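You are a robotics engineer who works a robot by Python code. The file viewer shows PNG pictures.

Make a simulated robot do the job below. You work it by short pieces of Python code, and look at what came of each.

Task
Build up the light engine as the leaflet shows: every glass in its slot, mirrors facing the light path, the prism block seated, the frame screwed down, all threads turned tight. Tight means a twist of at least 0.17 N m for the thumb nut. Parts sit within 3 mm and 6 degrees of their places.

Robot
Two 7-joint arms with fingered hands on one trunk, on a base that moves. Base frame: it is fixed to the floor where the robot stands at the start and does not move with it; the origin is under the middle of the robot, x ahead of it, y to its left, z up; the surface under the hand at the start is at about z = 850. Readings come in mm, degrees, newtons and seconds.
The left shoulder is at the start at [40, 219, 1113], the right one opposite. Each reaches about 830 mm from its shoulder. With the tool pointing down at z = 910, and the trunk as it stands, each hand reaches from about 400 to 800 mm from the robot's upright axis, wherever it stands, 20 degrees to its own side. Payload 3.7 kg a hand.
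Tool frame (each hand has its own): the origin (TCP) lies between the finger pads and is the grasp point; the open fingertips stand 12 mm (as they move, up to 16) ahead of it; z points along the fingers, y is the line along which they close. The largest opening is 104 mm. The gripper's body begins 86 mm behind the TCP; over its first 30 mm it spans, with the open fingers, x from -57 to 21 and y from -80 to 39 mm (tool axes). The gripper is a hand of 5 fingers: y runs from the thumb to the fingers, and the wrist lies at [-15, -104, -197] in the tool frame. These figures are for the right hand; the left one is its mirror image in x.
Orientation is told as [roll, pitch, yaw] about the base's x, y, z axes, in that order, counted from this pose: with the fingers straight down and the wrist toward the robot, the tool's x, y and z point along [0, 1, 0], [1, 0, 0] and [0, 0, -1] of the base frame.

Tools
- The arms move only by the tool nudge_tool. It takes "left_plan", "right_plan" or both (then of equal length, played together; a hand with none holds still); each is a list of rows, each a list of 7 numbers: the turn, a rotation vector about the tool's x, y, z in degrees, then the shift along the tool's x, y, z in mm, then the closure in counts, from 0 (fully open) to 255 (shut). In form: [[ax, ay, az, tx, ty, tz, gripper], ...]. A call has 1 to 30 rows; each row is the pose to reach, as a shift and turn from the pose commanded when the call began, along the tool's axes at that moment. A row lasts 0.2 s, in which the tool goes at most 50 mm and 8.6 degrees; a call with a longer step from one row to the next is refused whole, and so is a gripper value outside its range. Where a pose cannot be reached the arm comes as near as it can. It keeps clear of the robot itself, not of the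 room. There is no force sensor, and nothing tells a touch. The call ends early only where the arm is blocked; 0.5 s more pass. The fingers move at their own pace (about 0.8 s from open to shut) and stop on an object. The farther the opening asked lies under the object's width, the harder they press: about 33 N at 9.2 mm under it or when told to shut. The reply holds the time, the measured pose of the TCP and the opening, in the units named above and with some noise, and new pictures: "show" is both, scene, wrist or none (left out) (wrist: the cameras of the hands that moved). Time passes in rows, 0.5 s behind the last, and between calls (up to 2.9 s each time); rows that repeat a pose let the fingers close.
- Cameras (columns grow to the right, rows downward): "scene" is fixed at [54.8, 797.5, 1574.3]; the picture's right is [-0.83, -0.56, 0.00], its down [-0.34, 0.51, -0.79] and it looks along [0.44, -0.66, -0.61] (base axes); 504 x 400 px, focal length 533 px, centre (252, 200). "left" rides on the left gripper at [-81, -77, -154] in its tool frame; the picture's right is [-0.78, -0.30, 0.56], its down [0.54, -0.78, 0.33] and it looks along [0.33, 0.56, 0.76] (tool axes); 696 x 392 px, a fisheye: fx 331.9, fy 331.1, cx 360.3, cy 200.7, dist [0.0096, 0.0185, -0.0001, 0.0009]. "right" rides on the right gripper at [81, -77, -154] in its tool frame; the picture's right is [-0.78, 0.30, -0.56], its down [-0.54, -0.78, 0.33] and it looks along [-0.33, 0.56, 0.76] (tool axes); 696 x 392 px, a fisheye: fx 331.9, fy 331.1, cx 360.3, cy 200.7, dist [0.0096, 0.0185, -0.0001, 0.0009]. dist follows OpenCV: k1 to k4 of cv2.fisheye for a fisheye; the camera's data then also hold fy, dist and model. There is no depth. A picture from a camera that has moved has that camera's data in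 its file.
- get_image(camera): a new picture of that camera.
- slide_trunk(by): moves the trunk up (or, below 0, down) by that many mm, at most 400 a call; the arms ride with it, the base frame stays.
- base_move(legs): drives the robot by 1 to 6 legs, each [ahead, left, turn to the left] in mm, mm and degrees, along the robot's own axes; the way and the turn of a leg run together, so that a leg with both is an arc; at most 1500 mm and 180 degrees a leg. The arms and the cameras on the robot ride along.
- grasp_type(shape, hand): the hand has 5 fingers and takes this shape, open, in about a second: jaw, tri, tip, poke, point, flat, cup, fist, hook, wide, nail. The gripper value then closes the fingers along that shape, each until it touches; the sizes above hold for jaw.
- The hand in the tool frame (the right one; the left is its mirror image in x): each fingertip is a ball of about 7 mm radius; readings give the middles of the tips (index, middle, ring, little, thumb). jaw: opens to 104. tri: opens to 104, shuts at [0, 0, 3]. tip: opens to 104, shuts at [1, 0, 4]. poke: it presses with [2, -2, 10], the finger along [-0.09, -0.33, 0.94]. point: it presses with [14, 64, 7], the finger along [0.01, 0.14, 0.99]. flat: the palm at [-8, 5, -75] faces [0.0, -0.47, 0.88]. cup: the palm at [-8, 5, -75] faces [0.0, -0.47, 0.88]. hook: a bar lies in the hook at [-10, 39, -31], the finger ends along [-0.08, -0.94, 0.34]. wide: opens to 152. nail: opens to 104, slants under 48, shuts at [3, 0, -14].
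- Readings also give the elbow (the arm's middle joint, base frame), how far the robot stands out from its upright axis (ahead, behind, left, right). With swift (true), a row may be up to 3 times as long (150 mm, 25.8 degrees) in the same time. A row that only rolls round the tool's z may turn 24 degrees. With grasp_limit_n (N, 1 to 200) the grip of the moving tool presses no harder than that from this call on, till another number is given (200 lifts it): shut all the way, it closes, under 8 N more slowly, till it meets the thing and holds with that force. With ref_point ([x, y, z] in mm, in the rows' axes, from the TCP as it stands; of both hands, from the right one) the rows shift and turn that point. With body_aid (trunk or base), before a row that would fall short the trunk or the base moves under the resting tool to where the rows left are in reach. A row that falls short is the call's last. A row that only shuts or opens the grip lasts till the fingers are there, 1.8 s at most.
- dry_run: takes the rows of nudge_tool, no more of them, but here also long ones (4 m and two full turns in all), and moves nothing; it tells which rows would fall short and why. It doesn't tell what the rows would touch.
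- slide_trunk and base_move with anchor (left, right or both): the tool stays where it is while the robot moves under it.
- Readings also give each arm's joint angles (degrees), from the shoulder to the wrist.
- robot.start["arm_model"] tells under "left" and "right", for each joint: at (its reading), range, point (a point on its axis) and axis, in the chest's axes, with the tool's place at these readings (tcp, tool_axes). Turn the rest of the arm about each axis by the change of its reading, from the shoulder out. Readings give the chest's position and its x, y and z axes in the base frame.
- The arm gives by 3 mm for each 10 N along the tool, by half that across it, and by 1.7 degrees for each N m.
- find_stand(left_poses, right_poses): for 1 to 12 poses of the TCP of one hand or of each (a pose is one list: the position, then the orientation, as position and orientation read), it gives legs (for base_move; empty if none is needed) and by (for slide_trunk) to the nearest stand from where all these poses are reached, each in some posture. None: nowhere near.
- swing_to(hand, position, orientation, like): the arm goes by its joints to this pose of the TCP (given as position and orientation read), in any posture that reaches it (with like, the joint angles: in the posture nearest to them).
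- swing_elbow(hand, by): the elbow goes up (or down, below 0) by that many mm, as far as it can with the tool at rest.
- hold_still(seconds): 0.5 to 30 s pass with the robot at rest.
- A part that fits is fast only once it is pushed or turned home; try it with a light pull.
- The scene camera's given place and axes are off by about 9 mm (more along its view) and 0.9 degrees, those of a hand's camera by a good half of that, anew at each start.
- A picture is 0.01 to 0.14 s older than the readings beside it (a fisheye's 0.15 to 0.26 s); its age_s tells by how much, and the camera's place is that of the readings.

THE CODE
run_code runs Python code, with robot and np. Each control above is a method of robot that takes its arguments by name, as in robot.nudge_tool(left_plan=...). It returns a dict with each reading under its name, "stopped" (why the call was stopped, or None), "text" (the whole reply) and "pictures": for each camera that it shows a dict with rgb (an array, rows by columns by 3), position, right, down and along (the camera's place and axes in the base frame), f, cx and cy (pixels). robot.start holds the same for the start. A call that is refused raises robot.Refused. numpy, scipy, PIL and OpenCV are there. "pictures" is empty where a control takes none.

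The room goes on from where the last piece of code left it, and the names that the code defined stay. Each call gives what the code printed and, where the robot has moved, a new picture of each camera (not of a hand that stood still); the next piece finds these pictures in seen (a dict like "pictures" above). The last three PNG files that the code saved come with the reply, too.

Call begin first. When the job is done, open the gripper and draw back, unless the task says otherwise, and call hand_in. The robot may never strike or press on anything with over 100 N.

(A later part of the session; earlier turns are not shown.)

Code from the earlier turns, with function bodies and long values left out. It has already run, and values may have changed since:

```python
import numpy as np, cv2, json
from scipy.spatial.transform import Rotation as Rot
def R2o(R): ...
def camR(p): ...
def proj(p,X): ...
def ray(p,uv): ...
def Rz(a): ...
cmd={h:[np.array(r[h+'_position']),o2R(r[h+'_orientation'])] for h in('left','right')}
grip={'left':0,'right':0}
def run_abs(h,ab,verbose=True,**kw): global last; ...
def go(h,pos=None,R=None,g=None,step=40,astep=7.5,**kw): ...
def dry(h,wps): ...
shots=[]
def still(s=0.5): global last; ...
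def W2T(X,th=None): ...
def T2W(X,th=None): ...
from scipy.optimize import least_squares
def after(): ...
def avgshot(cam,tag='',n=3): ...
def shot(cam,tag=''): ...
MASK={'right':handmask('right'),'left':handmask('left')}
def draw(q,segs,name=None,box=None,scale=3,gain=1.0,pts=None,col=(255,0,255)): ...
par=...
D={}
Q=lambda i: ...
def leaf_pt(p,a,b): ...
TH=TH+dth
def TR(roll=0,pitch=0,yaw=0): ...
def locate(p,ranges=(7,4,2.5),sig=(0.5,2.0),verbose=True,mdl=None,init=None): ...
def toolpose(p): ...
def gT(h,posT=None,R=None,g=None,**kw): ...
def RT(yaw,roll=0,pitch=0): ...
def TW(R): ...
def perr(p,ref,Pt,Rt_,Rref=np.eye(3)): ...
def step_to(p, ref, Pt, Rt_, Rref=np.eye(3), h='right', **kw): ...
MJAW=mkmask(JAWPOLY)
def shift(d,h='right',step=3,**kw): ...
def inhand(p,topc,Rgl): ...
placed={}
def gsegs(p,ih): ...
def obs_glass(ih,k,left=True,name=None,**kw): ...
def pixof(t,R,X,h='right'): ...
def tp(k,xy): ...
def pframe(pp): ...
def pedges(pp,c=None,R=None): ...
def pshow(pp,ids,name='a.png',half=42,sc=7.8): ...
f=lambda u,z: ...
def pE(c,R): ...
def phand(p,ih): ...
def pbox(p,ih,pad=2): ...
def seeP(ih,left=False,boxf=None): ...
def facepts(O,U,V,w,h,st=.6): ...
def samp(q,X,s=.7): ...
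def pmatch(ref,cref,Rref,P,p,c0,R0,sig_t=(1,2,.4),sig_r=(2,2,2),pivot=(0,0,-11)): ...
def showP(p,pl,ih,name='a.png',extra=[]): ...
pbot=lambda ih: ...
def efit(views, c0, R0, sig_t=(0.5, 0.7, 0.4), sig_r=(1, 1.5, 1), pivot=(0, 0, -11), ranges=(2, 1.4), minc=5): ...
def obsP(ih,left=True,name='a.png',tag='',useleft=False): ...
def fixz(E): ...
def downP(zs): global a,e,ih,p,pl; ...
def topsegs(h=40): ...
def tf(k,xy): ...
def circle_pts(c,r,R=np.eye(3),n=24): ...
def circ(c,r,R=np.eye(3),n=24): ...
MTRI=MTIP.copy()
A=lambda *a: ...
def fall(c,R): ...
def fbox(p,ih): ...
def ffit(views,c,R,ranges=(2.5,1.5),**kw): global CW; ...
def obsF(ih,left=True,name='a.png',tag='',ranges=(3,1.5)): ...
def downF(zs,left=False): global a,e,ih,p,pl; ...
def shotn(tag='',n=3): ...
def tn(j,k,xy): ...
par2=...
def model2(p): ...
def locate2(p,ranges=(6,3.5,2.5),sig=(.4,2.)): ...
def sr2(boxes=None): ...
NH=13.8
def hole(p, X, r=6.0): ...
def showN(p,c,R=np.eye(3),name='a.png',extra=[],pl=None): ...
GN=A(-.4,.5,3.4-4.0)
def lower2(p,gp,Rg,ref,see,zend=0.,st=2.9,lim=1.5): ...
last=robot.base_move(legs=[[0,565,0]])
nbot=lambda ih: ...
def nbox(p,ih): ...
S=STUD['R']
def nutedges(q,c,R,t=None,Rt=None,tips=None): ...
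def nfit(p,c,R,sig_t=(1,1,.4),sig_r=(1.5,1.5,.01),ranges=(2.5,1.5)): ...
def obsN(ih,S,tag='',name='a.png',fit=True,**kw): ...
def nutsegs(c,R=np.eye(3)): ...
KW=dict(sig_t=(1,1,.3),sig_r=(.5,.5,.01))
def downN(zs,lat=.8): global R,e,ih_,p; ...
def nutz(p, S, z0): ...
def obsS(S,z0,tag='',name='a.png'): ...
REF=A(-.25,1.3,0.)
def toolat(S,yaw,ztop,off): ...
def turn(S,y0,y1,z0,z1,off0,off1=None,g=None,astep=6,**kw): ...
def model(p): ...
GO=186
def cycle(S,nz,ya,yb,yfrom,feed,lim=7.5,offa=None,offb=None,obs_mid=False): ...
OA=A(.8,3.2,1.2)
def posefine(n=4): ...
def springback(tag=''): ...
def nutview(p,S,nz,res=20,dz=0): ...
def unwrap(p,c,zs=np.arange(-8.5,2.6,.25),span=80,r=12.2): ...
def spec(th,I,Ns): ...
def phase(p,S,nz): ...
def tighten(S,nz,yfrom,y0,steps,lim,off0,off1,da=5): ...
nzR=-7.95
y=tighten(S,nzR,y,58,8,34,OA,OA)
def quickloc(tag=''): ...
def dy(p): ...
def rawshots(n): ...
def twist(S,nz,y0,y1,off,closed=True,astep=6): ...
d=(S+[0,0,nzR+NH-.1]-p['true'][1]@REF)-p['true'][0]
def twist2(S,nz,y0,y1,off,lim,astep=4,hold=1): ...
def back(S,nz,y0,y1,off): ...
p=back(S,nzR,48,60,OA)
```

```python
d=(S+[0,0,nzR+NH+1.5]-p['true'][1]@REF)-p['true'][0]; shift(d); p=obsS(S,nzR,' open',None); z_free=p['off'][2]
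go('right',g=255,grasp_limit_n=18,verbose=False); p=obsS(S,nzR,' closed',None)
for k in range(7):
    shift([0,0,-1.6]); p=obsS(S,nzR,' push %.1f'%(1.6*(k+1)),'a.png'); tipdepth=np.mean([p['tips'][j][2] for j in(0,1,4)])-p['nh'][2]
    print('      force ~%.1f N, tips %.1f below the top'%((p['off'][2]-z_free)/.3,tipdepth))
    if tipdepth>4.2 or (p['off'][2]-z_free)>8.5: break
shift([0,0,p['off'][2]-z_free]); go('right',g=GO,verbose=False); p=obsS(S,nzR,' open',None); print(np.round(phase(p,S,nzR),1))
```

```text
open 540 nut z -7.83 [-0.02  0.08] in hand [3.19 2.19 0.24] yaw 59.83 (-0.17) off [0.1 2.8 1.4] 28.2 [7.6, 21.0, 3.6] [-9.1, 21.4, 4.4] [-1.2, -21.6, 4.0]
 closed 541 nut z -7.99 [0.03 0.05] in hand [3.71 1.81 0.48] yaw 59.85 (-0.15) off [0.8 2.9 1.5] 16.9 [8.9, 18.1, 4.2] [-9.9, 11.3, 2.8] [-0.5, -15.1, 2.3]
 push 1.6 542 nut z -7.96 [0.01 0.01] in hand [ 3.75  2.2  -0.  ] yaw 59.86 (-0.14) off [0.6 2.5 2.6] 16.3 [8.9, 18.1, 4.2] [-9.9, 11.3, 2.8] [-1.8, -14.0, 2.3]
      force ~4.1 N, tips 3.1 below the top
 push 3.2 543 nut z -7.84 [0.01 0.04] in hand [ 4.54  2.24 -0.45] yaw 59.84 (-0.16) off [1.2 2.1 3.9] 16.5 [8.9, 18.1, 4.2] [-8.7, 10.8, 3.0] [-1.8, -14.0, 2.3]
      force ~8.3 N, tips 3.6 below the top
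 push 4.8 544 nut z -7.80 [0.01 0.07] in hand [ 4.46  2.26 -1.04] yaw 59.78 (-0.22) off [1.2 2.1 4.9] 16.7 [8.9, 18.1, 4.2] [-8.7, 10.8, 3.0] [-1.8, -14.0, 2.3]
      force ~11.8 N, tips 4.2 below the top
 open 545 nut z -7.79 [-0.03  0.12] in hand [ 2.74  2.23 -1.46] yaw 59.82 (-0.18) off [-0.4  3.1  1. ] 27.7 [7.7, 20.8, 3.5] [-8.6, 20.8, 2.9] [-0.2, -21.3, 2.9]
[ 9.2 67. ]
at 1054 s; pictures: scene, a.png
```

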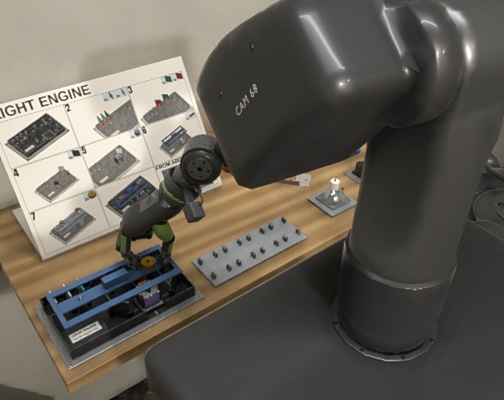

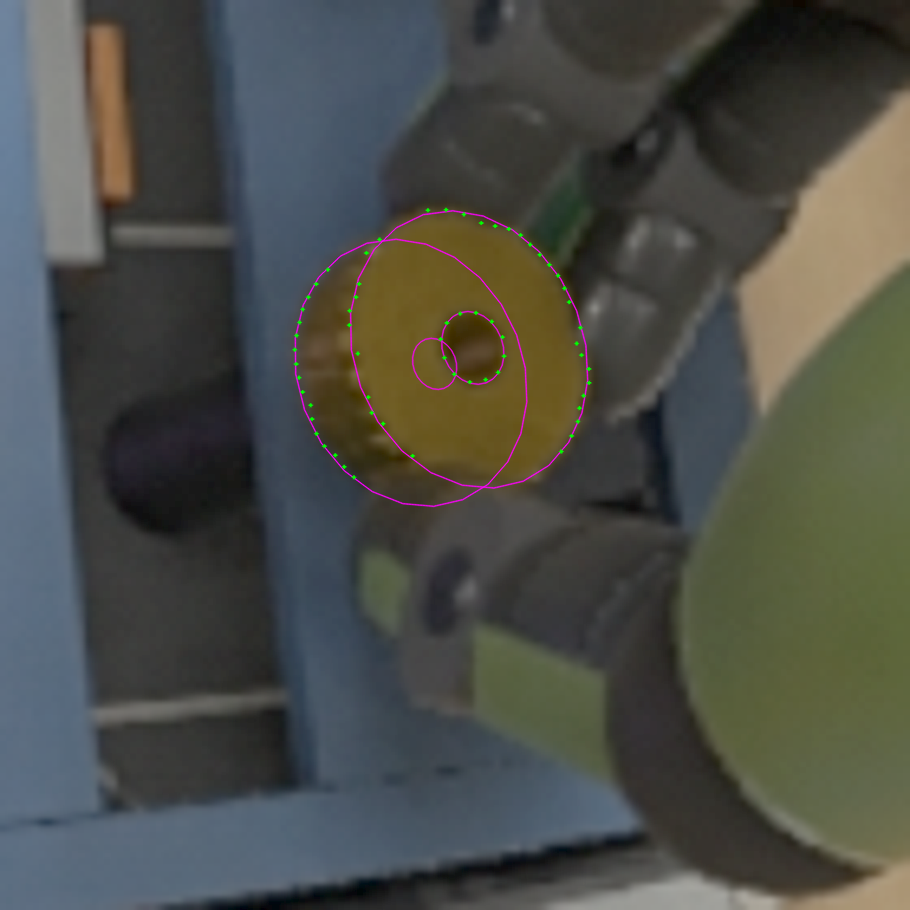

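```python
def centre(S,nz,dz,n=3):
    for k in range(n):
        p=obsS(S,nz,' open',None); d=(S+[0,0,nz+NH+dz]-p['true'][1]@REF)-p['true'][0]
        if np.abs(d).max()<.45: break
        m=int(np.ceil(np.linalg.norm(d)/2.9))
        for j in range(m): shift(d/m*.9)
    return p
p=centre(S,nzR,1.5,4); z_free=p['off'][2]
go('right',g=255,grasp_limit_n=18,verbose=False); p=obsS(S,nzR,' closed',None)
for k in range(7):
    shift([0,0,-1.8]); p=obsS(S,nzR,' push %.1f'%(1.8*(k+1)),'a.png'); tipdepth=np.mean([p['tips'][j][2] for j in(0,1,4)])-p['nh'][2]
    print('      force ~%.1f N, tips %.1f below the top'%((p['off'][2]-z_free)/.3,tipdepth))
    if tipdepth>5.3 or (p['off'][2]-z_free)>7.5: break
shift([0,0,p['off'][2]-z_free]); go('right',g=GO,verbose=False); p=obsS(S,nzR,' open',None); print(np.round(phase(p,S,nzR),1))
```

```text
open 546 nut z -7.84 [-0.04  0.11] in hand [ 2.86  2.17 -1.13] yaw 59.83 (-0.17) off [-0.2  3.   1.2] 27.0 [7.7, 20.8, 3.5] [-8.6, 20.8, 2.9] [-0.2, -21.3, 2.9]
 open 547 nut z -7.88 [-0.05  0.07] in hand [0.28 1.13 0.5 ] yaw 59.87 (-0.13) off [0.  3.2 0.6] 26.7 [7.7, 20.8, 3.5] [-8.6, 20.8, 2.9] [-0.2, -21.3, 2.9]
 open 548 nut z -7.89 [-0.03  0.08] in hand [-0.23  1.72  1.36] yaw 59.82 (-0.18) off [-0.2  2.9  0.6] 26.7 [7.7, 20.8, 3.5] [-8.6, 20.8, 2.9] [-0.2, -21.3, 2.9]
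 closed 549 nut z -7.73 [-0.01  0.07] in hand [-0.27  2.12  0.68] yaw 59.83 (-0.17) off [-0.5  2.6  0. ] 16.6 [9.1, 16.2, 4.4] [-10.3, 15.6, 3.7] [-0.3, -15.3, 3.1]
 push 1.8 550 nut z -7.83 [-0.01  0.03] in hand [-0.29  1.89  0.33] yaw 59.81 (-0.19) off [-0.3  2.7  1.4] 16.6 [9.1, 16.2, 4.4] [-10.3, 15.6, 3.7] [-0.3, -15.3, 3.1]
      force ~2.8 N, tips 3.4 below the top
 push 3.6 551 nut z -7.78 [0.02 0.01] in hand [-0.14  1.77 -0.  ] yaw 59.82 (-0.18) off [-0.1  2.8  2.9] 16.7 [9.1, 16.2, 4.4] [-10.3, 15.6, 3.7] [0.6, -16.3, 2.7]
      force ~7.8 N, tips 3.6 below the top
 push 5.4 552 nut z -7.94 [0.   0.04] in hand [-0.29  1.55 -0.07] yaw 59.78 (-0.22) off [-0.2  3.1  4.5] 16.7 [8.7, 15.3, 4.0] [-9.9, 14.9, 2.7] [0.6, -16.3, 2.7]
      force ~13.0 N, tips 3.2 below the top
 push 7.2 553 nut z -7.87 [0.02 0.06] in hand [-0.44  1.23 -0.58] yaw 59.73 (-0.27) off [-0.1  3.4  5.8] 16.4 [8.7, 15.3, 4.0] [-9.5, 13.5, 2.4] [0.6, -16.3, 2.7]
      force ~17.6 N, tips 3.6 below the top
 push 9.0 554 nut z -7.92 [0.02 0.02] in hand [-0.48  0.98 -0.93] yaw 59.72 (-0.28) off [-0.   3.6  7.2] 16.4 [8.6, 15.3, 3.0] [-9.5, 13.5, 2.4] [0.6, -16.3, 2.7]
      force ~22.3 N, tips 3.6 below the top
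 push 10.8 555 nut z -7.90 [0.01 0.06] in hand [-0.36  1.08 -1.23] yaw 59.73 (-0.27) off [0.  3.5 8.8] 16.6 [8.6, 15.3, 3.0] [-9.5, 13.5, 2.4] [0.6, -16.3, 2.7]
      force ~27.3 N, tips 3.9 below the top
 open 556 nut z -7.94 [-0.03  0.08] in hand [-1.07  1.99 -1.56] yaw 59.82 (-0.18) off [-1.1  3.1  0.2] 29.7 [9.0, 22.0, 3.6] [-8.5, 21.0, 3.7] [-0.4, -21.8, 2.9]
[10.1 41.4]
at 1069 s; pictures: scene, a.png
```

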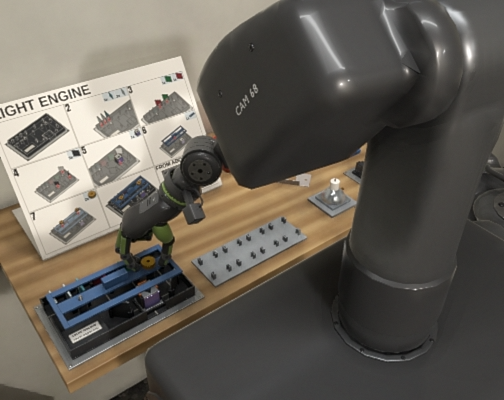

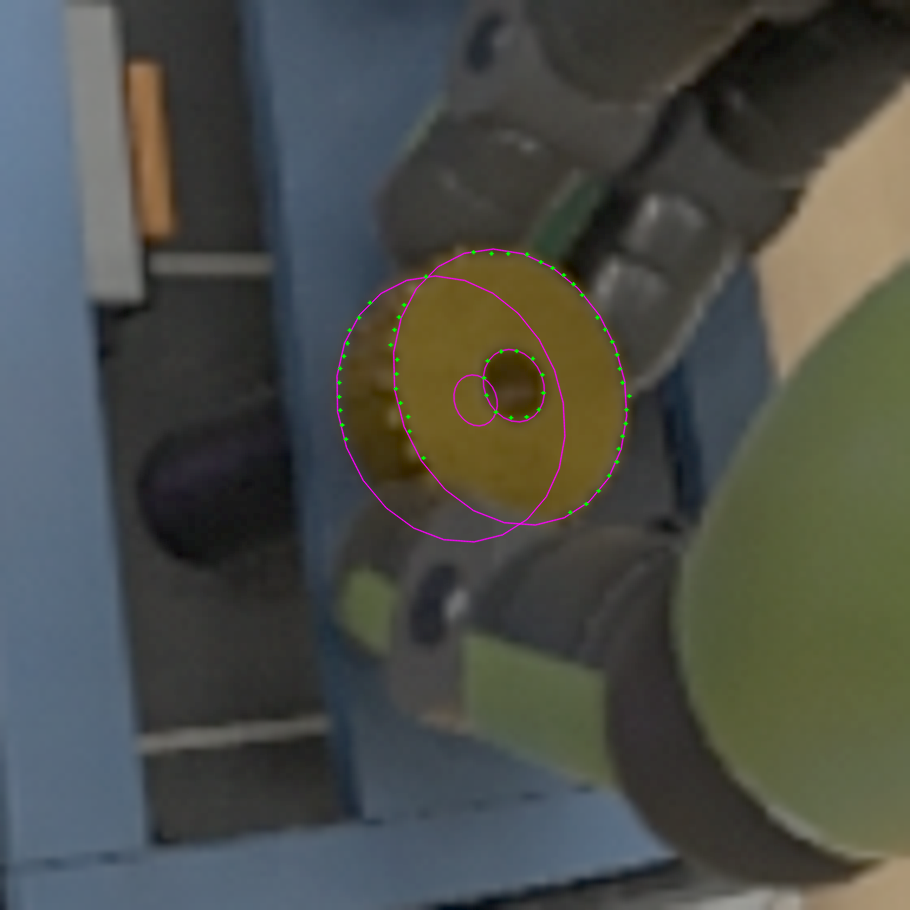

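```python
def twist3(S,nz,y0,y1,off,lim,push=0,astep=4,dz=0.):
    go('right',g=255,grasp_limit_n=lim,verbose=False)
    n=int(np.ceil(abs(y1-y0)/astep)); g=grip['right']
    ab=[toolat(S,y0,nz+NH+dz-push*s,off)+(g,) for s in([.5,1] if push else [])]+[toolat(S,y0+(y1-y0)*s,nz+NH+dz-push,off)+(g,) for s in np.r_[np.arange(1,n+1)/n,1,1]]
    run_abs('right',ab,verbose=False); a=rawshots(1)[0]
    if push: 
        for j in range(2): shift([0,0,push/2])
        a2=posefine(2)
    go('right',g=GO,verbose=False); still(.6); b=posefine(3); r0=dy(b)
    for p in[a]+([a2] if push else []): print('   lim',lim,'push',push,'dyaw %.2f'%dy(p)[2],'rot vs free',(dy(p)-r0).round(2),'shift',(p['true'][0]-b['true'][0]).round(2),p['tips'][0],p['tips'][1],p['tips'][4])
    print('   phase at end',np.round(phase(b,S,nz),1))
def reset(S,nz,y0,y1,off,dz=0.):
    turn(S,y0,y1,nz+.4+dz,nz+.2+dz,off,astep=8); p=centre(S,nz,dz); print('    phase',np.round(phase(p,S,nz),1)); return p
OA=A(0,3.2,1.1)
p=centre(S,nzR,.3)
twist3(S,nzR,60,36,OA,20,push=5,dz=.3); p=reset(S,nzR,36,60,OA)
twist3(S,nzR,60,36,OA,20,push=0); p=reset(S,nzR,36,60,OA)
```

```text
open 557 nut z -7.91 [-0.03  0.07] in hand [-0.95  1.86 -1.57] yaw 59.81 (-0.19) off [-0.9  3.1  0.2] 29.7 [9.0, 22.0, 3.6] [-8.5, 21.0, 3.7] [-0.4, -21.8, 2.9]
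 open 558 nut z -7.82 [-0.02  0.1 ] in hand [-0.03  0.6   0.37] yaw 59.86 (-0.14) off [-0.3  3.7  0.6] 29.6 [9.0, 22.0, 3.6] [-8.5, 21.0, 3.7] [-0.5, -22.2, 3.0]
 open 559 nut z -7.70 [-0.01  0.08] in hand [-0.23  1.46  0.14] yaw 59.83 (-0.17) off [-0.4  3.6  0.7] 29.6 [9.0, 22.0, 3.6] [-8.5, 21.0, 3.7] [-0.5, -22.2, 3.0]
   lim 20 push 5 dyaw 0.42 rot vs free [ 0.16 -0.14  0.28] shift [-0.28  0.29 -1.91] [8.5, 13.8, 2.6] [-9.0, 15.0, 3.3] [-3.1, -16.1, 1.6]
   lim 20 push 5 dyaw 0.38 rot vs free [0.03 0.01 0.24] shift [ 0.2  -0.76 -0.75] [7.4, 15.1, 2.7] [-8.3, 15.7, 3.6] [-0.7, -15.4, 2.1]
   phase at end [12.4 50.2]
 open 563 nut z -7.95 [-0.04  0.15] in hand [-0.88  1.49 -0.45] yaw 59.81 (-0.19) off [-0.7  3.5  0.4] 29.0 [9.3, 20.7, 3.9] [-9.9, 20.7, 4.2] [0.3, -21.8, 2.0]
 open 564 nut z -7.84 [-0.02  0.09] in hand [-0.41  1.12  0.39] yaw 59.83 (-0.17) off [-0.7  3.8  1. ] 29.0 [9.3, 20.7, 3.9] [-9.9, 20.7, 4.2] [0.3, -21.8, 2.0]
 open 565 nut z -8.00 [-0.04  0.1 ] in hand [0.15 1.88 0.26] yaw 59.83 (-0.17) off [-0.7  3.2  1.1] 29.0 [9.3, 20.7, 3.9] [-9.9, 20.7, 4.2] [0.3, -21.8, 2.0]
    phase [ 9.8 42.8]
   lim 20 push 0 dyaw 0.12 rot vs free [ 0.08 -0.01  0.15] shift [-0.63  0.18  0.04] [10.6, 13.5, 3.7] [-8.9, 14.4, 3.4] [-3.3, -16.2, 1.9]
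   phase at end [11.5 39.6]
 open 568 nut z -7.82 [-0.01  0.06] in hand [0.56 0.91 0.27] yaw 59.83 (-0.17) off [0.9 3.2 1.3] 29.1 [9.3, 23.1, 4.2] [-8.4, 20.8, 4.2] [1.1, -22.0, 3.1]
 open 569 nut z -7.92 [-0.03  0.11] in hand [-1.05  1.36  0.32] yaw 59.81 (-0.19) off [0.1 3.6 1.6] 29.1 [9.3, 23.1, 4.2] [-8.4, 20.8, 4.2] [1.1, -22.0, 3.1]
 open 570 nut z -7.87 [-0.05  0.08] in hand [ 0.04  1.68 -0.  ] yaw 59.81 (-0.19) off [0.1 3.2 1.6] 29.1 [9.3, 23.1, 4.2] [-8.4, 20.8, 4.2] [1.1, -22.0, 3.1]
    phase [ 9.7 43. ]
at 1094 s; pictures: scene
```

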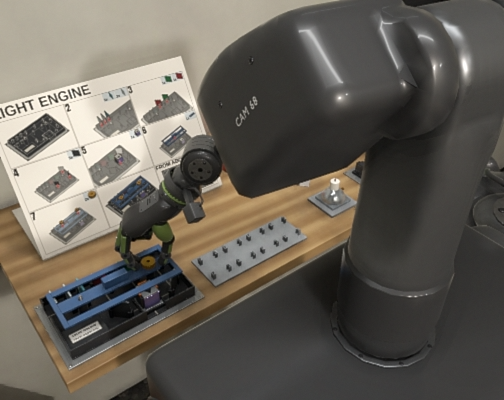

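```python
def twist3(S,nz,y0,y1,off,lim,push=0,astep=4,dz=0.):
    go('right',g=255,grasp_limit_n=lim,verbose=False)
    n=int(np.ceil(abs(y1-y0)/astep)); g=grip['right']
    ab=[toolat(S,y0,nz+NH+dz-push*s,off)+(g,) for s in([.33,.67,1] if push else [])]+[toolat(S,y0+(y1-y0)*s,nz+NH+dz-push,off)+(g,) for s in np.r_[np.arange(1,n+1)/n,1,1]]
    run_abs('right',ab,verbose=False); a=rawshots(1)[0]; nh=a['true'][1].T@(S+[0,0,nz+NH]-a['true'][0])
    draw(Q(a['id']),nutsegs(S+[0,0,nz+NH]),'a.png',(290,195,430,335),6.5,1.6)
    m=int(np.ceil(push/2.9))
    for j in range(m): shift([0,0,push/m])
    go('right',g=GO,verbose=False); still(.6); b=posefine(3); r0=dy(b); still(3); b2=posefine(3)
    print('   lim',lim,'push',push,'dyaw %.2f'%dy(a)[2],'rot vs free',(dy(a)-r0).round(2),'later',(dy(a)-dy(b2)).round(2),'nut in hand',nh.round(1),'off',(a['true'][0]-W2T(a['cmd'][0])).round(1),a['tips'][0],a['tips'][1],a['tips'][4])
    print('   phase at end',np.round(phase(b,S,nz),1)); return (dy(a)-r0)[2]
twist3(S,nzR,60,42,OA,20,push=9,dz=.3); p=reset(S,nzR,42,60,OA,.3)
```

```text
lim 20 push 9 dyaw 0.36 rot vs free [ 0.35 -0.28  0.26] later [ 0.35 -0.28  0.26] nut in hand [-1.2  0.2 -2. ] off [0.2 4.7 7.8] [8.8, 12.5, 2.9] [-9.5, 13.9, 2.8] [-2.0, -16.3, 2.4]
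   phase at end [10.9 44. ]
 open 574 nut z -7.75 [-0.02  0.09] in hand [-0.32  0.47 -0.22] yaw 60.15 (0.15) off [0.3 4.  0.6] 28.1 [7.5, 20.8, 4.3] [-8.6, 21.1, 4.6] [0.1, -22.3, 3.0]
 open 575 nut z -7.79 [-0.02  0.07] in hand [ 0.13  1.12 -0.37] yaw 60.15 (0.15) off [0.7 4.  0.1] 28.1 [7.5, 20.8, 4.3] [-8.6, 21.1, 4.6] [0.1, -22.3, 3.0]
 open 576 nut z -7.96 [-0.03  0.03] in hand [-0.34  1.76  0.57] yaw 60.14 (0.14) off [0.3 3.7 0.4] 28.1 [7.5, 20.8, 4.3] [-8.6, 21.1, 4.6] [0.1, -22.3, 3.0]
    phase [10.  37.6]
at 1111 s; pictures: scene, a.png
```

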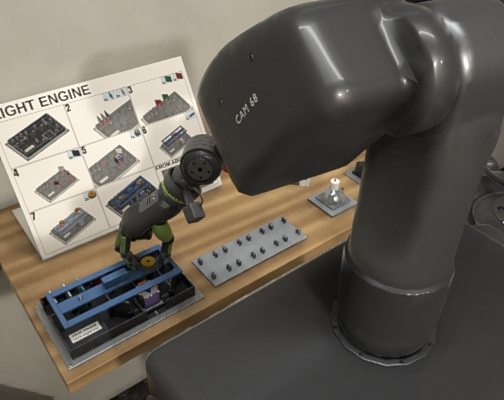

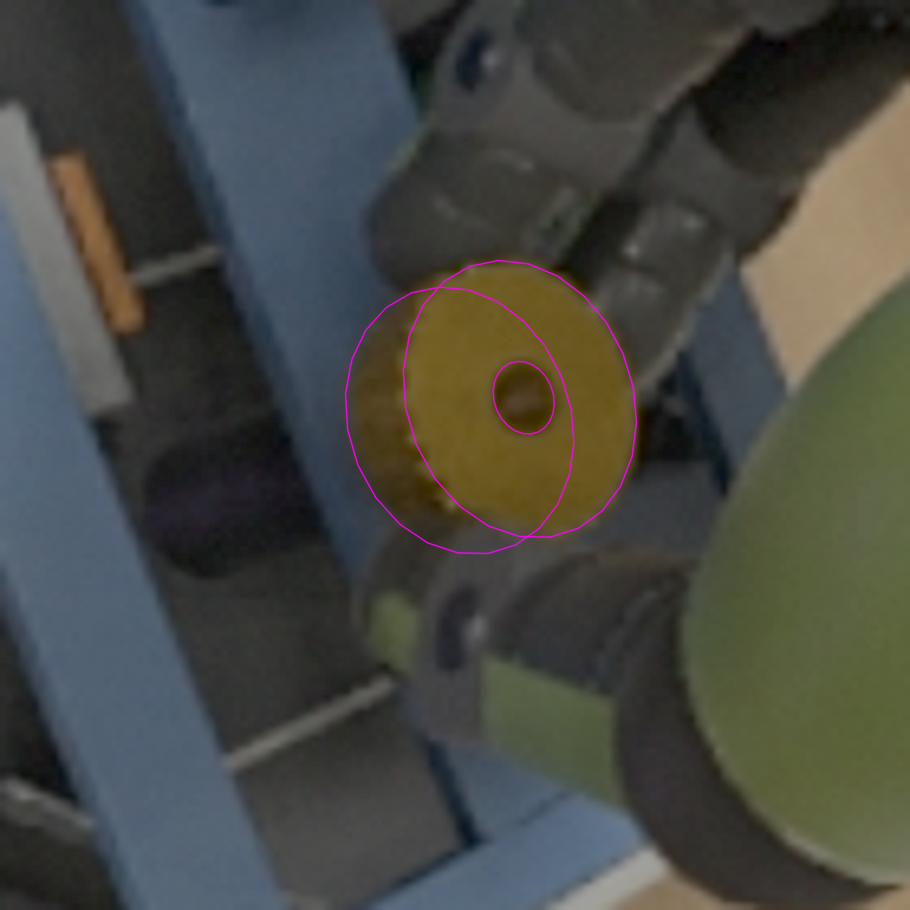

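```python
print('closed phase',np.round(phase(shots[571],S,nzR),1),[(i,dy(dict(shots[i]))[:0].tolist()) for i in[]])
def rv(s): return np.degrees(Rot.from_matrix(s['true'][1]@(Rz(TH).T@s['cmd'][1]).T).as_rotvec())
for i in range(548,557): print(i,rv(shots[i]).round(2),shots[i]['off'].round(1))
for j in range(3): shift([0,0,2.9])
shift([0,0,60],step=12)
Rc=RT(-60,0,-10); tc=A(520,330,0)
gT('right',A(510,340,960),TW(Rc),g=0,step=20,astep=6); still(.8); print(last['right_joint angles'],last['right_fingertips'])
th=A(*last['right_fingertips'][4]); tc[2]=851+9+12-(Rc@th)[2]; gT('right',tc,TW(Rc),step=10)
MOPEN=MTRI&MJAW; MASK['right']=MOPEN
p=posefine(); t,R=p['true']; print((t+R@th).round(1),(t+R@A(*p['tips'][0])).round(1),D[p['id']].round(2))
```

```text
closed phase [11.3 38.7] []
548 [-0.02  0.03 -0.18] [-0.2  2.9  0.6]
549 [ 0.01  0.05 -0.17] [-0.5  2.6  0. ]
550 [ 0.05 -0.   -0.19] [-0.3  2.7  1.4]
551 [ 0.11  0.02 -0.18] [-0.1  2.8  2.9]
552 [ 0.11 -0.05 -0.22] [-0.2  3.1  4.5]
553 [ 0.15 -0.11 -0.27] [-0.1  3.4  5.8]
554 [ 0.18 -0.15 -0.28] [-0.   3.6  7.2]
555 [ 0.26 -0.16 -0.27] [0.  3.5 8.8]
556 [-0.04  0.03 -0.18] [-1.1  3.1  0.2]
right t 1118.5 pos [592.  161.3 960.2] ori [-0.3, -10.2, -78.7] open 103.3 err [0.2 1.6 0.2] [-0.3  0.3 -0.2]
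[96.7, 20.8, -118.3, 75.8, 60.1, -88.6, 120.9] [[9.0, 58.4, 3.7], [-9.4, 59.0, 3.9], [-25.2, -7.3, -56.1], [-35.8, -9.2, -61.5], [0.2, -58.8, 1.8]]
right t 1121.3 pos [598.  148.6 884.2] ori [-0.2, -10.1, -78.5] open 103.3 err [-0.1  1.6  0.2] [-0.1  0.2  0.1]
[491.5 384.3 875.4] [557.4 288.6 893.1] [ 0.62 -0.02  0.16 -0.43 -0.87  3.41]
at 1122 s; pictures: scene, right
```

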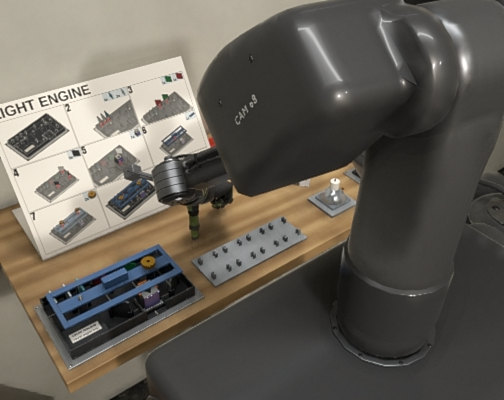

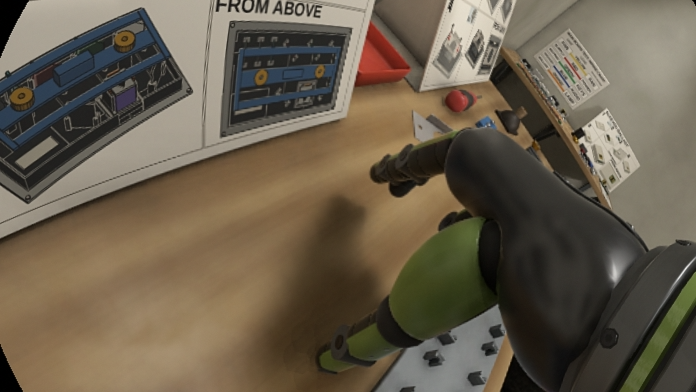

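```python
def mkref(p,mask):
    q=Q(p['id']); g=cv2.cvtColor(p['rgb'],cv2.COLOR_RGB2GRAY); uv=cv2.goodFeaturesToTrack(g,500,.02,6,mask=mask.astype(np.uint8))[:,0].astype(float); d=ray(q,uv); c=q['position']
    O=leaf_pt(par,0,0); n=np.cross(leaf_pt(par,100,0)-O,leaf_pt(par,0,100)-O); n/=np.linalg.norm(n)
    tl=((O-c)@n)/(d@n); Xl=c+d*tl[:,None]; onl=(tl>0)&(Xl[:,1]>228)&(Xl[:,1]<648)&(Xl[:,2]>856)&(Xl[:,2]<1115)
    onl2=(tl>0)&(Xl[:,1]>-370)&(Xl[:,1]<30)&(Xl[:,2]>880)&(Xl[:,2]<1115)
    tt=(862-c[2])/d[:,2]; Xt=c+d*tt[:,None]; ont=(tt>0)&(Xt[:,0]>345)&(Xt[:,0]<800)&(Xt[:,1]>-420)&(Xt[:,1]<710)
    L=np.where(onl|onl2,tl,np.where(ont,tt,1900)); return dict(q=q,g=g,uv=uv,X=c+d*L[:,None],true=p['true'],L=L)
def relpose(ref,p):
    g=cv2.cvtColor(p['rgb'],cv2.COLOR_RGB2GRAY); uv,st,_=cv2.calcOpticalFlowPyrLK(ref['g'],g,ref['uv'].astype(np.float32),None,winSize=(13,13),maxLevel=3,criteria=(3,60,.001)); ok=st[:,0]>0
    t,R=ref['true']; q0=ref['q']
    def f(x):
        dR=Rot.from_rotvec(np.radians(x[:3])).as_matrix(); q=dict(q0); q['position']=t+R@x[3:]+R@dR@R.T@(q0['position']-t); q['right'],q['down'],q['along']=(R@dR@R.T@camR(q0)).T
        return (proj(q,ref['X'][ok])-uv[ok]).ravel()
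    s=least_squares(f,np.zeros(6),loss='soft_l1',f_scale=.5); s=least_squares(f,s.x,loss='cauchy',f_scale=.1); return s.x,np.median(np.abs(s.fun))   # turn and shift along the tool axes
for j in range(4): shift([0,0,-2.6])
p=posefine(); mk=cv2.erode(MOPEN,np.ones((15,15))); mk[190:,200:400]=0
ref=mkref(p,mk); print(len(ref['uv']),(ref['L']>1800).sum(),(p['true'][0]+p['true'][1]@th).round(1)); c0=W2T(cmd['right'][0]); Rt0=p['true'][1]; CAL=[]
def calshot(tag):
    still(.6); s=avgshot('right','',3); x,m=relpose(ref,s); cm=Rt0.T@(W2T(cmd['right'][0])-c0); lag=x[3:]-cm
    print(tag,'cmd',cm.round(2),'lag',lag.round(2),'F',(lag/[.15,.15,.3]).round(1),'rot',x[:3].round(3),'res %.2f'%m,s['tips'][4]); CAL.append((cm,lag,x[:3],s['tips'][4])); return lag,x
for k in range(8):
    shift([0,0,-1.8]); lag,x=calshot('down')
    if lag[2]<-2.8: break
```

```text
384 98 [491.8 387.5 861.9]
down cmd [ 0.02 -0.29  1.78] lag [-0.33  0.62 -0.73] F [-2.2  4.1 -2.4] rot [-0.002  0.023 -0.009] res 0.10 [0.2, -58.8, 1.8]
down cmd [ 0.04 -0.58  3.55] lag [ 0.24  0.73 -0.3 ] F [ 1.6  4.9 -1. ] rot [-0.007 -0.009  0.003] res 0.08 [0.2, -58.8, 1.8]
down cmd [ 0.05 -0.87  5.33] lag [-0.44  0.15 -0.85] F [-3.   1.  -2.8] rot [ 0.1   -0.018  0.009] res 0.07 [-0.5, -59.4, 2.1]
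down cmd [ 0.07 -1.16  7.11] lag [ 0.27  0.2  -1.27] F [ 1.8  1.3 -4.2] rot [0.238 0.039 0.044] res 0.08 [0.4, -58.7, 1.6]
down cmd [ 0.09 -1.45  8.88] lag [ 0.74  1.38 -1.25] F [ 5.   9.2 -4.2] rot [0.226 0.045 0.083] res 0.09 [0.7, -62.5, -0.8]
down cmd [ 0.11 -1.74 10.66] lag [ 1.04  1.7  -3.08] F [  6.9  11.3 -10.3] rot [0.356 0.095 0.068] res 0.09 [0.1, -62.9, 0.5]
at 1132 s; pictures: scene, right
```

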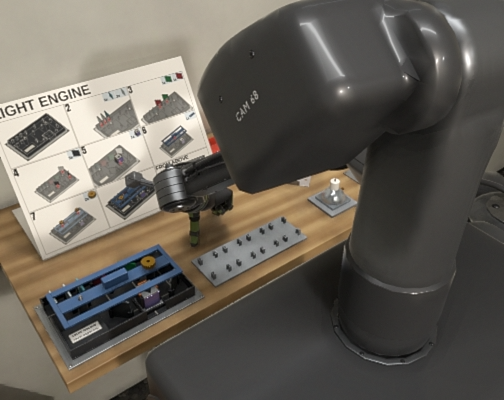

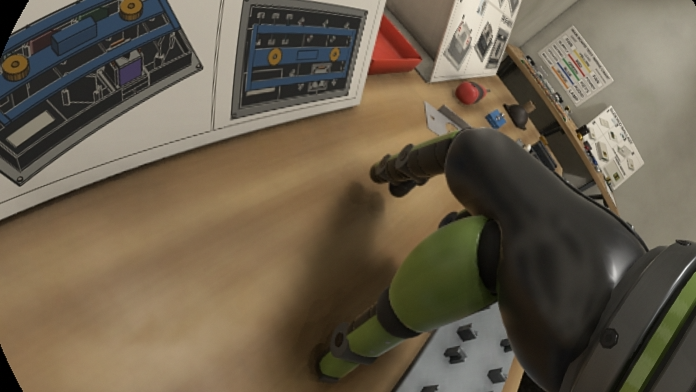

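```python
ex=Rt0[:,0]
for k in range(8): shift(ex*.9); calshot('drag')
for k in range(6): shift(-ex*1.2); calshot('back')
for k in range(4): shift([0,0,2.7])
calshot('free')
```

```text
drag cmd [ 1.01 -1.74 10.66] lag [ 0.44  1.88 -2.91] F [ 3.  12.6 -9.7] rot [0.419 0.093 0.035] res 0.10 [-1.1, -63.5, -0.4]
drag cmd [ 1.91 -1.74 10.66] lag [-0.45  1.89 -2.9 ] F [-3.  12.6 -9.7] rot [0.419 0.097 0.032] res 0.11 [-1.1, -63.5, -0.4]
drag cmd [ 2.81 -1.74 10.66] lag [-0.48  1.82 -2.62] F [-3.2 12.1 -8.7] rot [ 0.409  0.055 -0.055] res 0.15 [-0.7, -62.3, -0.3]
drag cmd [ 3.71 -1.74 10.66] lag [-0.68  1.62 -2.3 ] F [-4.5 10.8 -7.7] rot [ 0.438  0.032 -0.126] res 0.10 [-0.5, -63.5, -1.1]
drag cmd [ 4.61 -1.74 10.66] lag [-0.81  1.27 -2.37] F [-5.4  8.4 -7.9] rot [ 0.358  0.038 -0.118] res 0.10 [0.0, -63.8, -0.6]
drag cmd [ 5.51 -1.74 10.66] lag [-0.22  0.99 -2.23] F [-1.5  6.6 -7.4] rot [ 0.299  0.039 -0.082] res 0.10 [1.1, -63.5, -2.3]
drag cmd [ 6.41 -1.74 10.66] lag [-0.02  0.49 -2.34] F [-0.1  3.3 -7.8] rot [ 0.305  0.044 -0.077] res 0.11 [1.1, -63.5, -2.3]
drag cmd [ 7.31 -1.74 10.66] lag [-0.85  0.4  -2.11] F [-5.6  2.6 -7. ] rot [ 0.299  0.051 -0.08 ] res 0.08 [1.0, -63.0, -2.0]
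back cmd [ 6.11 -1.74 10.66] lag [-0.01  0.47 -2.5 ] F [-0.1  3.1 -8.3] rot [ 0.335  0.072 -0.028] res 0.10 [0.5, -63.9, -1.9]
back cmd [ 4.91 -1.74 10.66] lag [ 0.19  0.64 -2.28] F [ 1.3  4.3 -7.6] rot [0.32  0.114 0.047] res 0.09 [0.5, -63.9, -1.9]
back cmd [ 3.71 -1.74 10.66] lag [ 1.35  0.65 -2.51] F [ 9.   4.3 -8.4] rot [0.382 0.173 0.156] res 0.07 [0.5, -63.9, -1.9]
back cmd [ 2.51 -1.74 10.66] lag [ 1.37  0.58 -2.14] F [ 9.2  3.8 -7.1] rot [0.275 0.142 0.168] res 0.14 [-1.7, -63.1, -2.2]
back cmd [ 1.31 -1.74 10.66] lag [ 0.81  0.59 -2.56] F [ 5.4  3.9 -8.5] rot [0.362 0.129 0.218] res 0.20 [0.2, -64.6, -2.3]
back cmd [ 0.11 -1.74 10.66] lag [ 0.62  0.42 -2.27] F [ 4.1  2.8 -7.6] rot [0.312 0.152 0.206] res 0.09 [0.2, -64.6, -2.3]
free cmd [-0.  0. -0.] lag [ 0.52  0.29 -0.35] F [ 3.4  1.9 -1.2] rot [-0.019  0.032  0.005] res 0.06 [-0.2, -60.6, 1.1]
at 1151 s; pictures: scene, right
```

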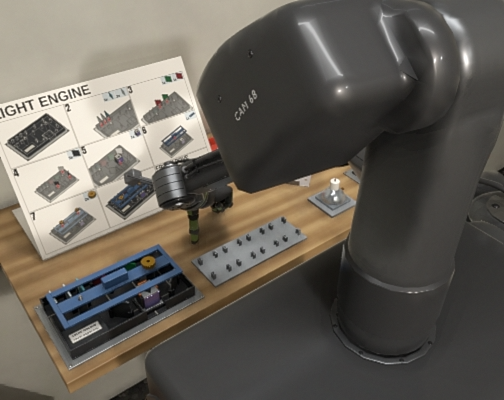

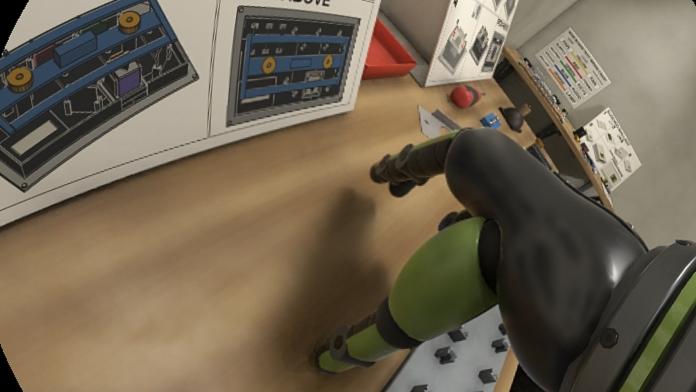

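```python
shift([0,0,70],step=15); MASK['right']=MTRI
gT('right',A(380,280,1040),TR(0,0,-40),g=182,step=25,astep=6); print(last['right_joint angles'])
gT('left',A(450,770,1075),None,step=25)
last=robot.base_move(legs=[[0,-565,0]]); after()
x,y,hd=last['robot x, y, heading']; print(W2T(np.array([x,y,0.])))
N1=A(par2['n1u'],par2['n1v'],851+NH); Rg=RT(-30)
print(dry('right',[(T2W(N1+[0,0,40]),TW(Rg)),(T2W(N1),TW(Rg))])[:40])
gT('right',N1+[0,0,90],TW(Rg),step=20,astep=6); gT('right',N1+[0,0,40],TW(Rg),step=12); print(last['right_joint angles'])
still(.7); p=avgshot('right','',2); locate2(p,(9,6,3.5,2.5),(.4,3.5)); print(D[p['id']].round(2),p['sd'].round(2),p['tips']); print(hole(p,N1),perr(p,GN,N1,Rg))
draw(Q(p['id']),[s[:2] for s in model2(par2)]+nutsegs(N1),'a.png',(0,0,480,392),3,1.3,np.vstack([o[3] for o in p['obs']]));
```

```text
right t 1154.3 pos [ 449.8  146.2 1038.9] ori [0.0, -0.1, -58.7] open 29.4 err [ 0.4  1.9 -1.1] [-0.1 -0.1 -0.1]
[116.7, 54.1, -118.9, 117.4, 63.8, -84.8, 104.6]
left t 1155.4 pos [ 673.4  589.  1074. ] ori [0.0, -59.8, -88.6] open 103.8 err [ 1.4  2.6 -1. ] [ 0.2  0.  -0. ]
None [-95.3, 28.5, -18.1] [-95.5, 30.8, 1217.5] [-455.0, 16.0]
left t 1159.0 pos [ 494.9   46.8 1073.8] ori [-0.1, -60.0, -88.9] open 103.8 err [0. 0. 0.] [0. 0. 0.]
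right t 1159.0 pos [ 267.7 -396.1 1039.8] ori [-0.1, 0.0, -59.0] open 29.5 err [0. 0. 0.] [0. 0. 0.]
[-99.41342881  -3.36305986   0.        ]
every row is in reach
right fingertips a
right t 1161.6 pos [ 305.3 -483.7  954.4] ori [-0.2, 0.1, -48.5] open 29.5 err [ 1.9 -1.1 -0.4] [-0.1  0.2  0.1]
right t 1163.0 pos [ 304.5 -483.9  905.3] ori [-0.2, 0.1, -48.5] open 29.5 err [ 1.1 -1.3  0.5] [-0.1  0.2  0.1]
[97.4, 56.4, -121.8, 97.5, 48.9, -57.6, 90.9]
[ 0.35 -0.1   0.03 -1.47 -1.88  3.2 ] [0.11 0.08 0.06 0.35 0.5  0.19] [[8.2, 21.9, 3.7], [-9.3, 21.5, 3.3], [-25.2, -7.3, -56.1], [-37.2, -8.3, -61.6], [-0.1, -23.1, 3.4]]
(array([ 440.43779089, -360.75032021,  864.8       ]), np.float64(3.363645154543665), np.float64(0.6745383520628794)) (array([ 2.48653482,  0.45856449, 44.16150535]), array([0.37331275, 0.06972411, 0.15744781]))
at 1164 s; pictures: scene, right, left, a.png
```

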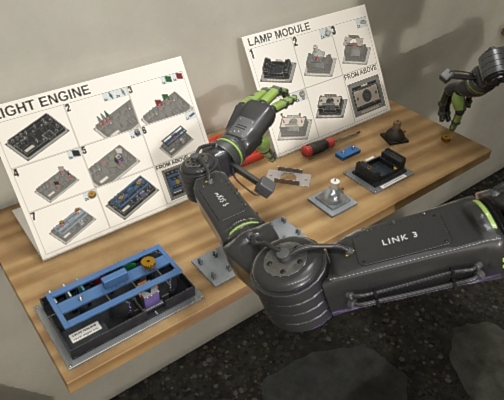

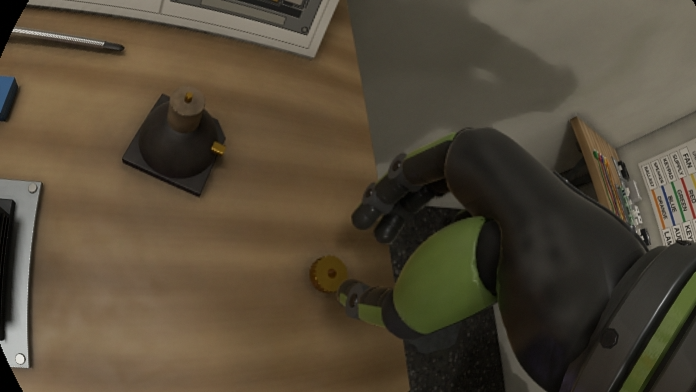

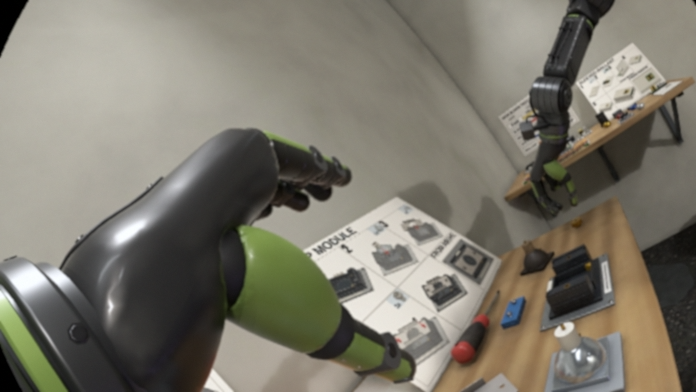

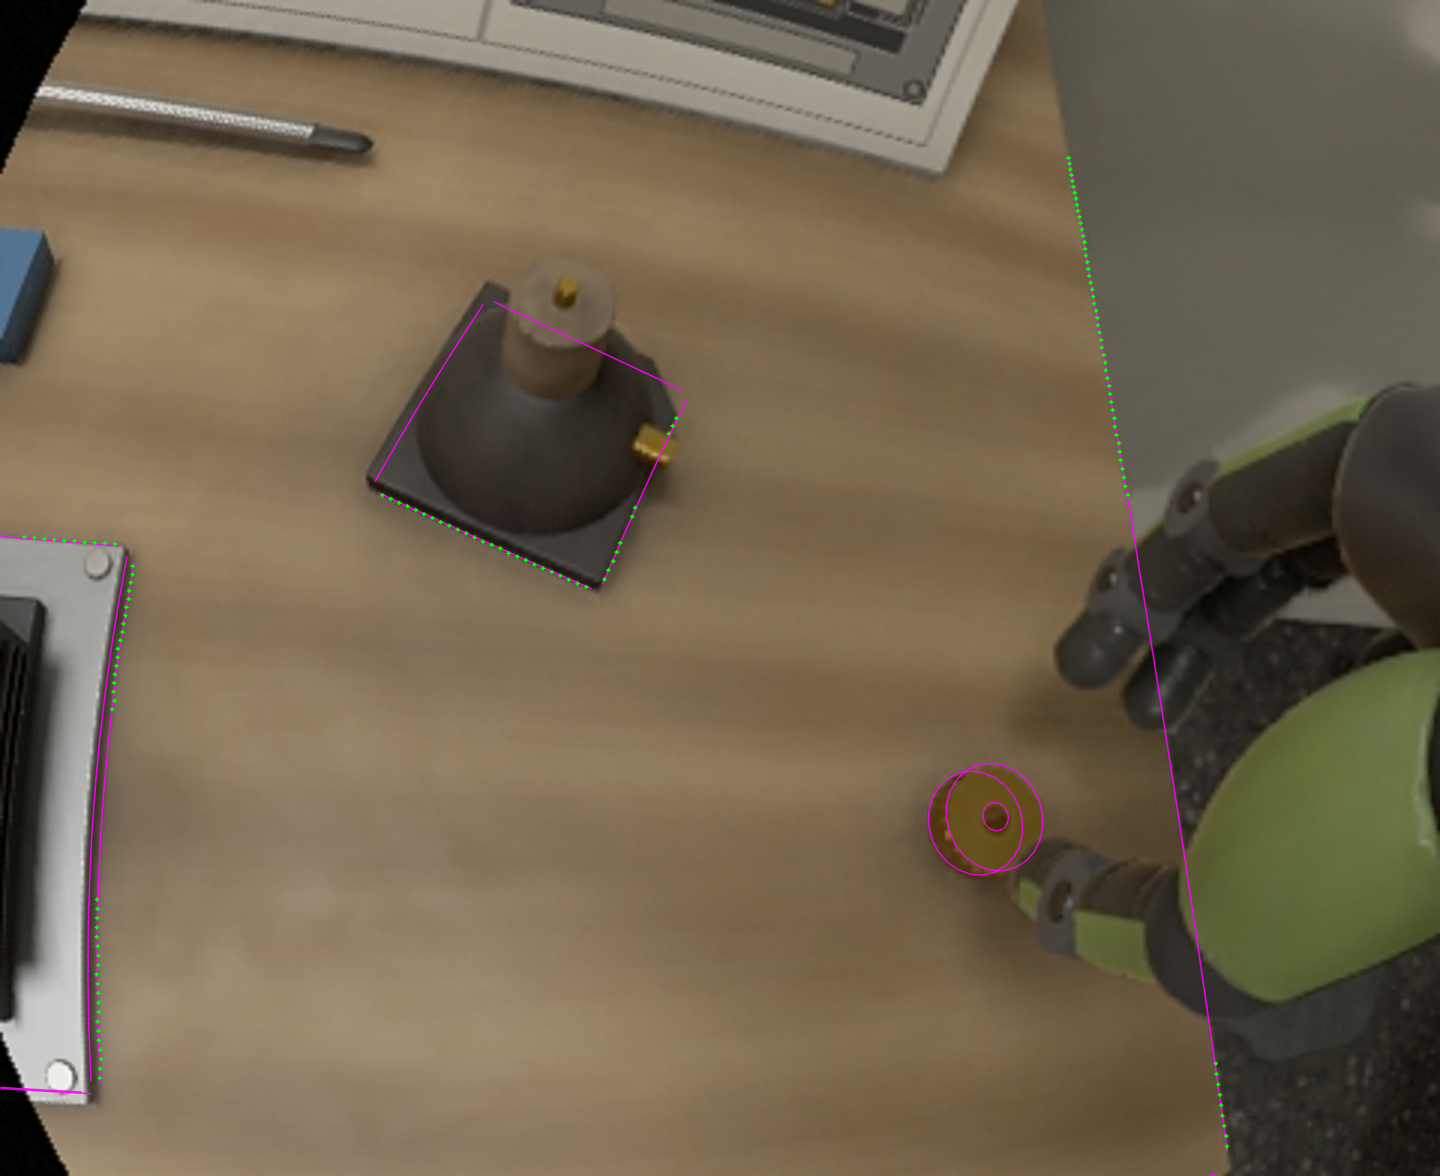

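```python
N1=hole(p,N1)[0]; GN=A(-.3,1.3,0.)
step_to(p,GN,N1+[0,0,20],Rg,step=8); p=sr2(); N1=hole(p,N1)[0]; print(N1,perr(p,GN,N1,Rg),D[p['id']].round(2))
p=lower2(p,N1,Rg,GN,sr2,zend=3.2); N1=hole(p,N1)[0]
for k in range(4):
    e,an=perr(p,GN,N1,Rg); oz=(p['true'][0]-W2T(cmd['right'][0]))[2]
    shift([-.5*e[0],-.5*e[1],-min(1.0,max(e[2],.3))]); p=sr2(); e,an=perr(p,GN,N1,Rg); print(p['id'],e.round(2),an.round(2),'true-cmd',(p['true'][0]-W2T(cmd['right'][0])).round(1),'reading z',last['right_position'][2],p['tips'][0],p['tips'][1],p['tips'][4])
    if e[2]<.35: break
showN(p,N1)
```

```text
[ 440.42693087 -360.7372662   864.8       ] (array([-0.11027685,  1.71427124, 19.59315103]), array([ 0.03699374, -0.22218278,  0.14963209])) [ 0.29 -0.04  0.01 -1.6  -2.12  1.85]
 lower 602 [ 0.28  0.86 19.45] [ 0.04 -0.19  0.12] D [ 0.41 -0.09 -0.08 -1.12 -1.51  1.83] true-cmd [2.4 3.3 3. ] hole [ 0.01 -0.09  0.  ]
 lower 603 [ 0.23 -0.21 13.69] [ 0.06 -0.23  0.15] D [ 0.28 -0.09 -0.12 -1.56 -0.1   3.3 ] true-cmd [2.6 2.9 3.1] hole [ 0.05 -0.03  0.  ]
 lower 604 [ 0.45 -0.92  7.35] [ 0.13 -0.33  0.25] D [ 0.34 -0.05  0.07 -2.34 -0.39  2.44] true-cmd [3.  2.  2.5] hole [ 0.05 -0.16  0.  ]
 lower 605 [0.6  1.91 3.54] [-1.03 -0.3   0.22] D [-0.71 -0.16  0.18  0.68  3.34  1.01] true-cmd [3.5 4.1 2.8] hole [1.75 1.67 0.  ]
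 lower 606 [-1.24 -1.94  3.18] [ 0.15 -0.37  0.29] D [ 0.4  -0.27  0.1  -1.96 -1.24  3.07] true-cmd [2.2 1.8 2.5] hole [-0.   -0.21  0.  ]
 lower 607 [-0.38 -0.21  3.12] [ 0.06 -0.32  0.25] D [ 0.5  -0.2   0.12 -0.31 -1.89  3.16] true-cmd [2.  2.  2.4] hole [ 0.03 -0.09  0.  ]
608 [0.41 0.08 2.4 ] [ 0.09 -0.36  0.27] true-cmd [2.6 2.1 2.7] reading z 865.5 [8.2, 21.9, 3.7] [-9.3, 21.5, 3.3] [-0.1, -23.1, 3.4]
609 [-0.01 -0.08  1.23] [ 0.08 -0.31  0.24] true-cmd [2.4 2.  2.5] reading z 864.7 [8.2, 21.9, 3.7] [-9.3, 21.5, 3.3] [-0.1, -23.1, 3.4]
610 [-0.43 -0.31  0.09] [ 0.11 -0.34  0.25] true-cmd [2.  1.7 2.4] reading z 861.6 [8.2, 21.9, 3.7] [-9.3, 21.5, 3.3] [-0.1, -23.1, 3.4]
at 1178 s; pictures: scene, right, a.png
```

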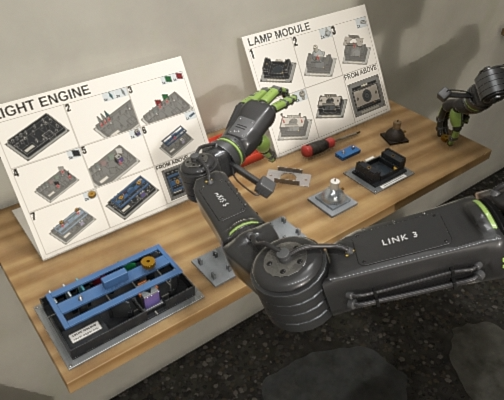

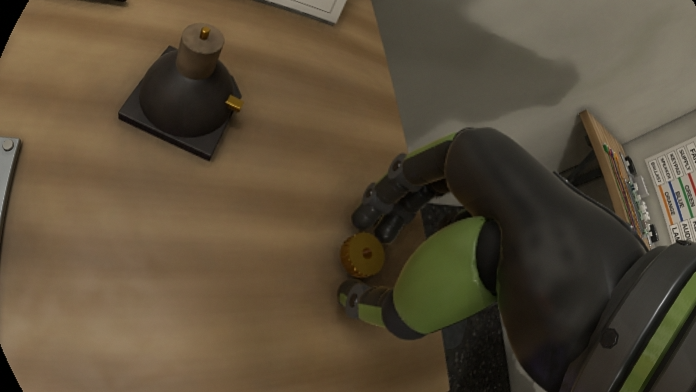

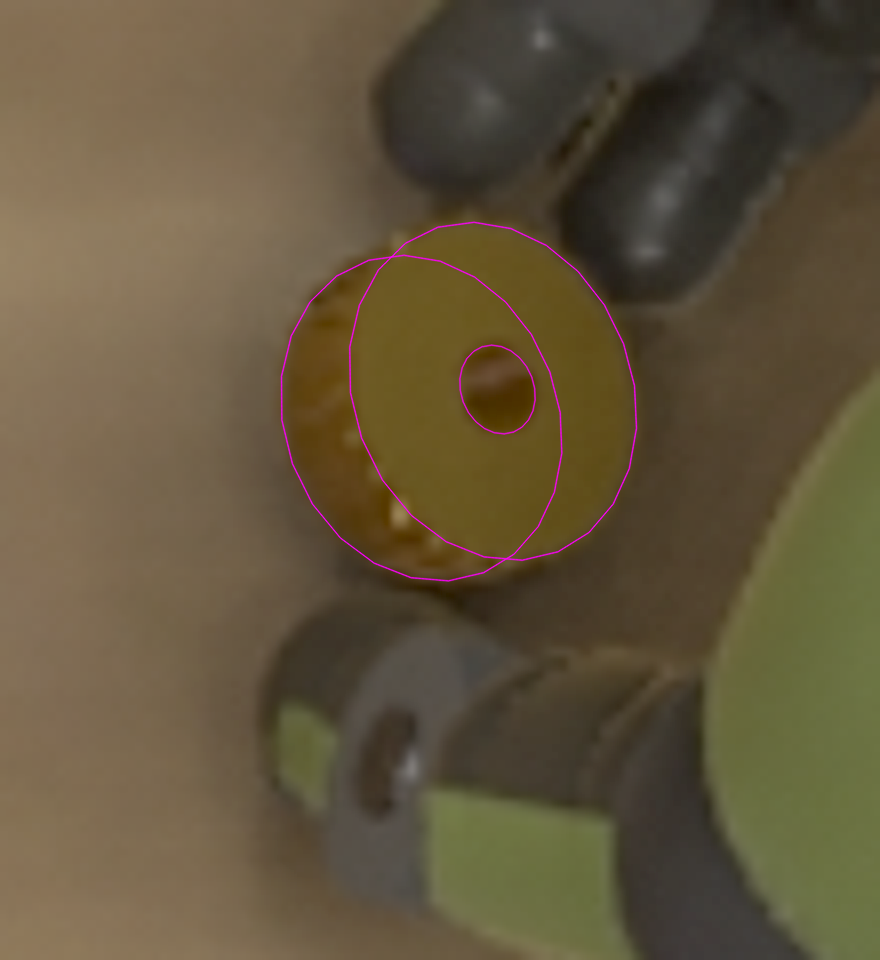

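```python
go('right',g=255,grasp_limit_n=7.5,verbose=False)
p=sr2(); print(p['open'],p['tips'][0],p['tips'][1],p['tips'][4]); c,R,_=nfit(p,N1,np.eye(3),sig_t=(2,2,.05),sig_r=(.1,.1,.01),ranges=(4,2.5,1.5)); ihn1=inhand(p,c,np.eye(3)); print(ihn1[0],c-N1); showN(p,c,name='b.png'); pc=p
for k in range(3): shift([0,0,2.9])
shift([0,0,22],step=8)
p=sr2(); print(p['open'],p['tips'][0],p['tips'][1],p['tips'][4]); c,R,_=nfit(p,*phand(p,ihn1),**KW); print(inhand(p,c,R)[0]); showN(p,c,R)
```

```text
19.0 [9.2, 16.3, 4.2] [-8.7, 14.6, 3.1] [-1.2, -18.5, 3.0]
[1.17649054 1.1101701  0.02680612] [0.06025997 1.13836065 0.00305205]
17.0 [8.8, 14.7, 4.9] [-9.2, 13.0, 2.3] [0.2, -18.2, 3.3]
[1.30886812 0.72617186 0.04441948]
at 1184 s; pictures: scene, right, b.png, a.png
```

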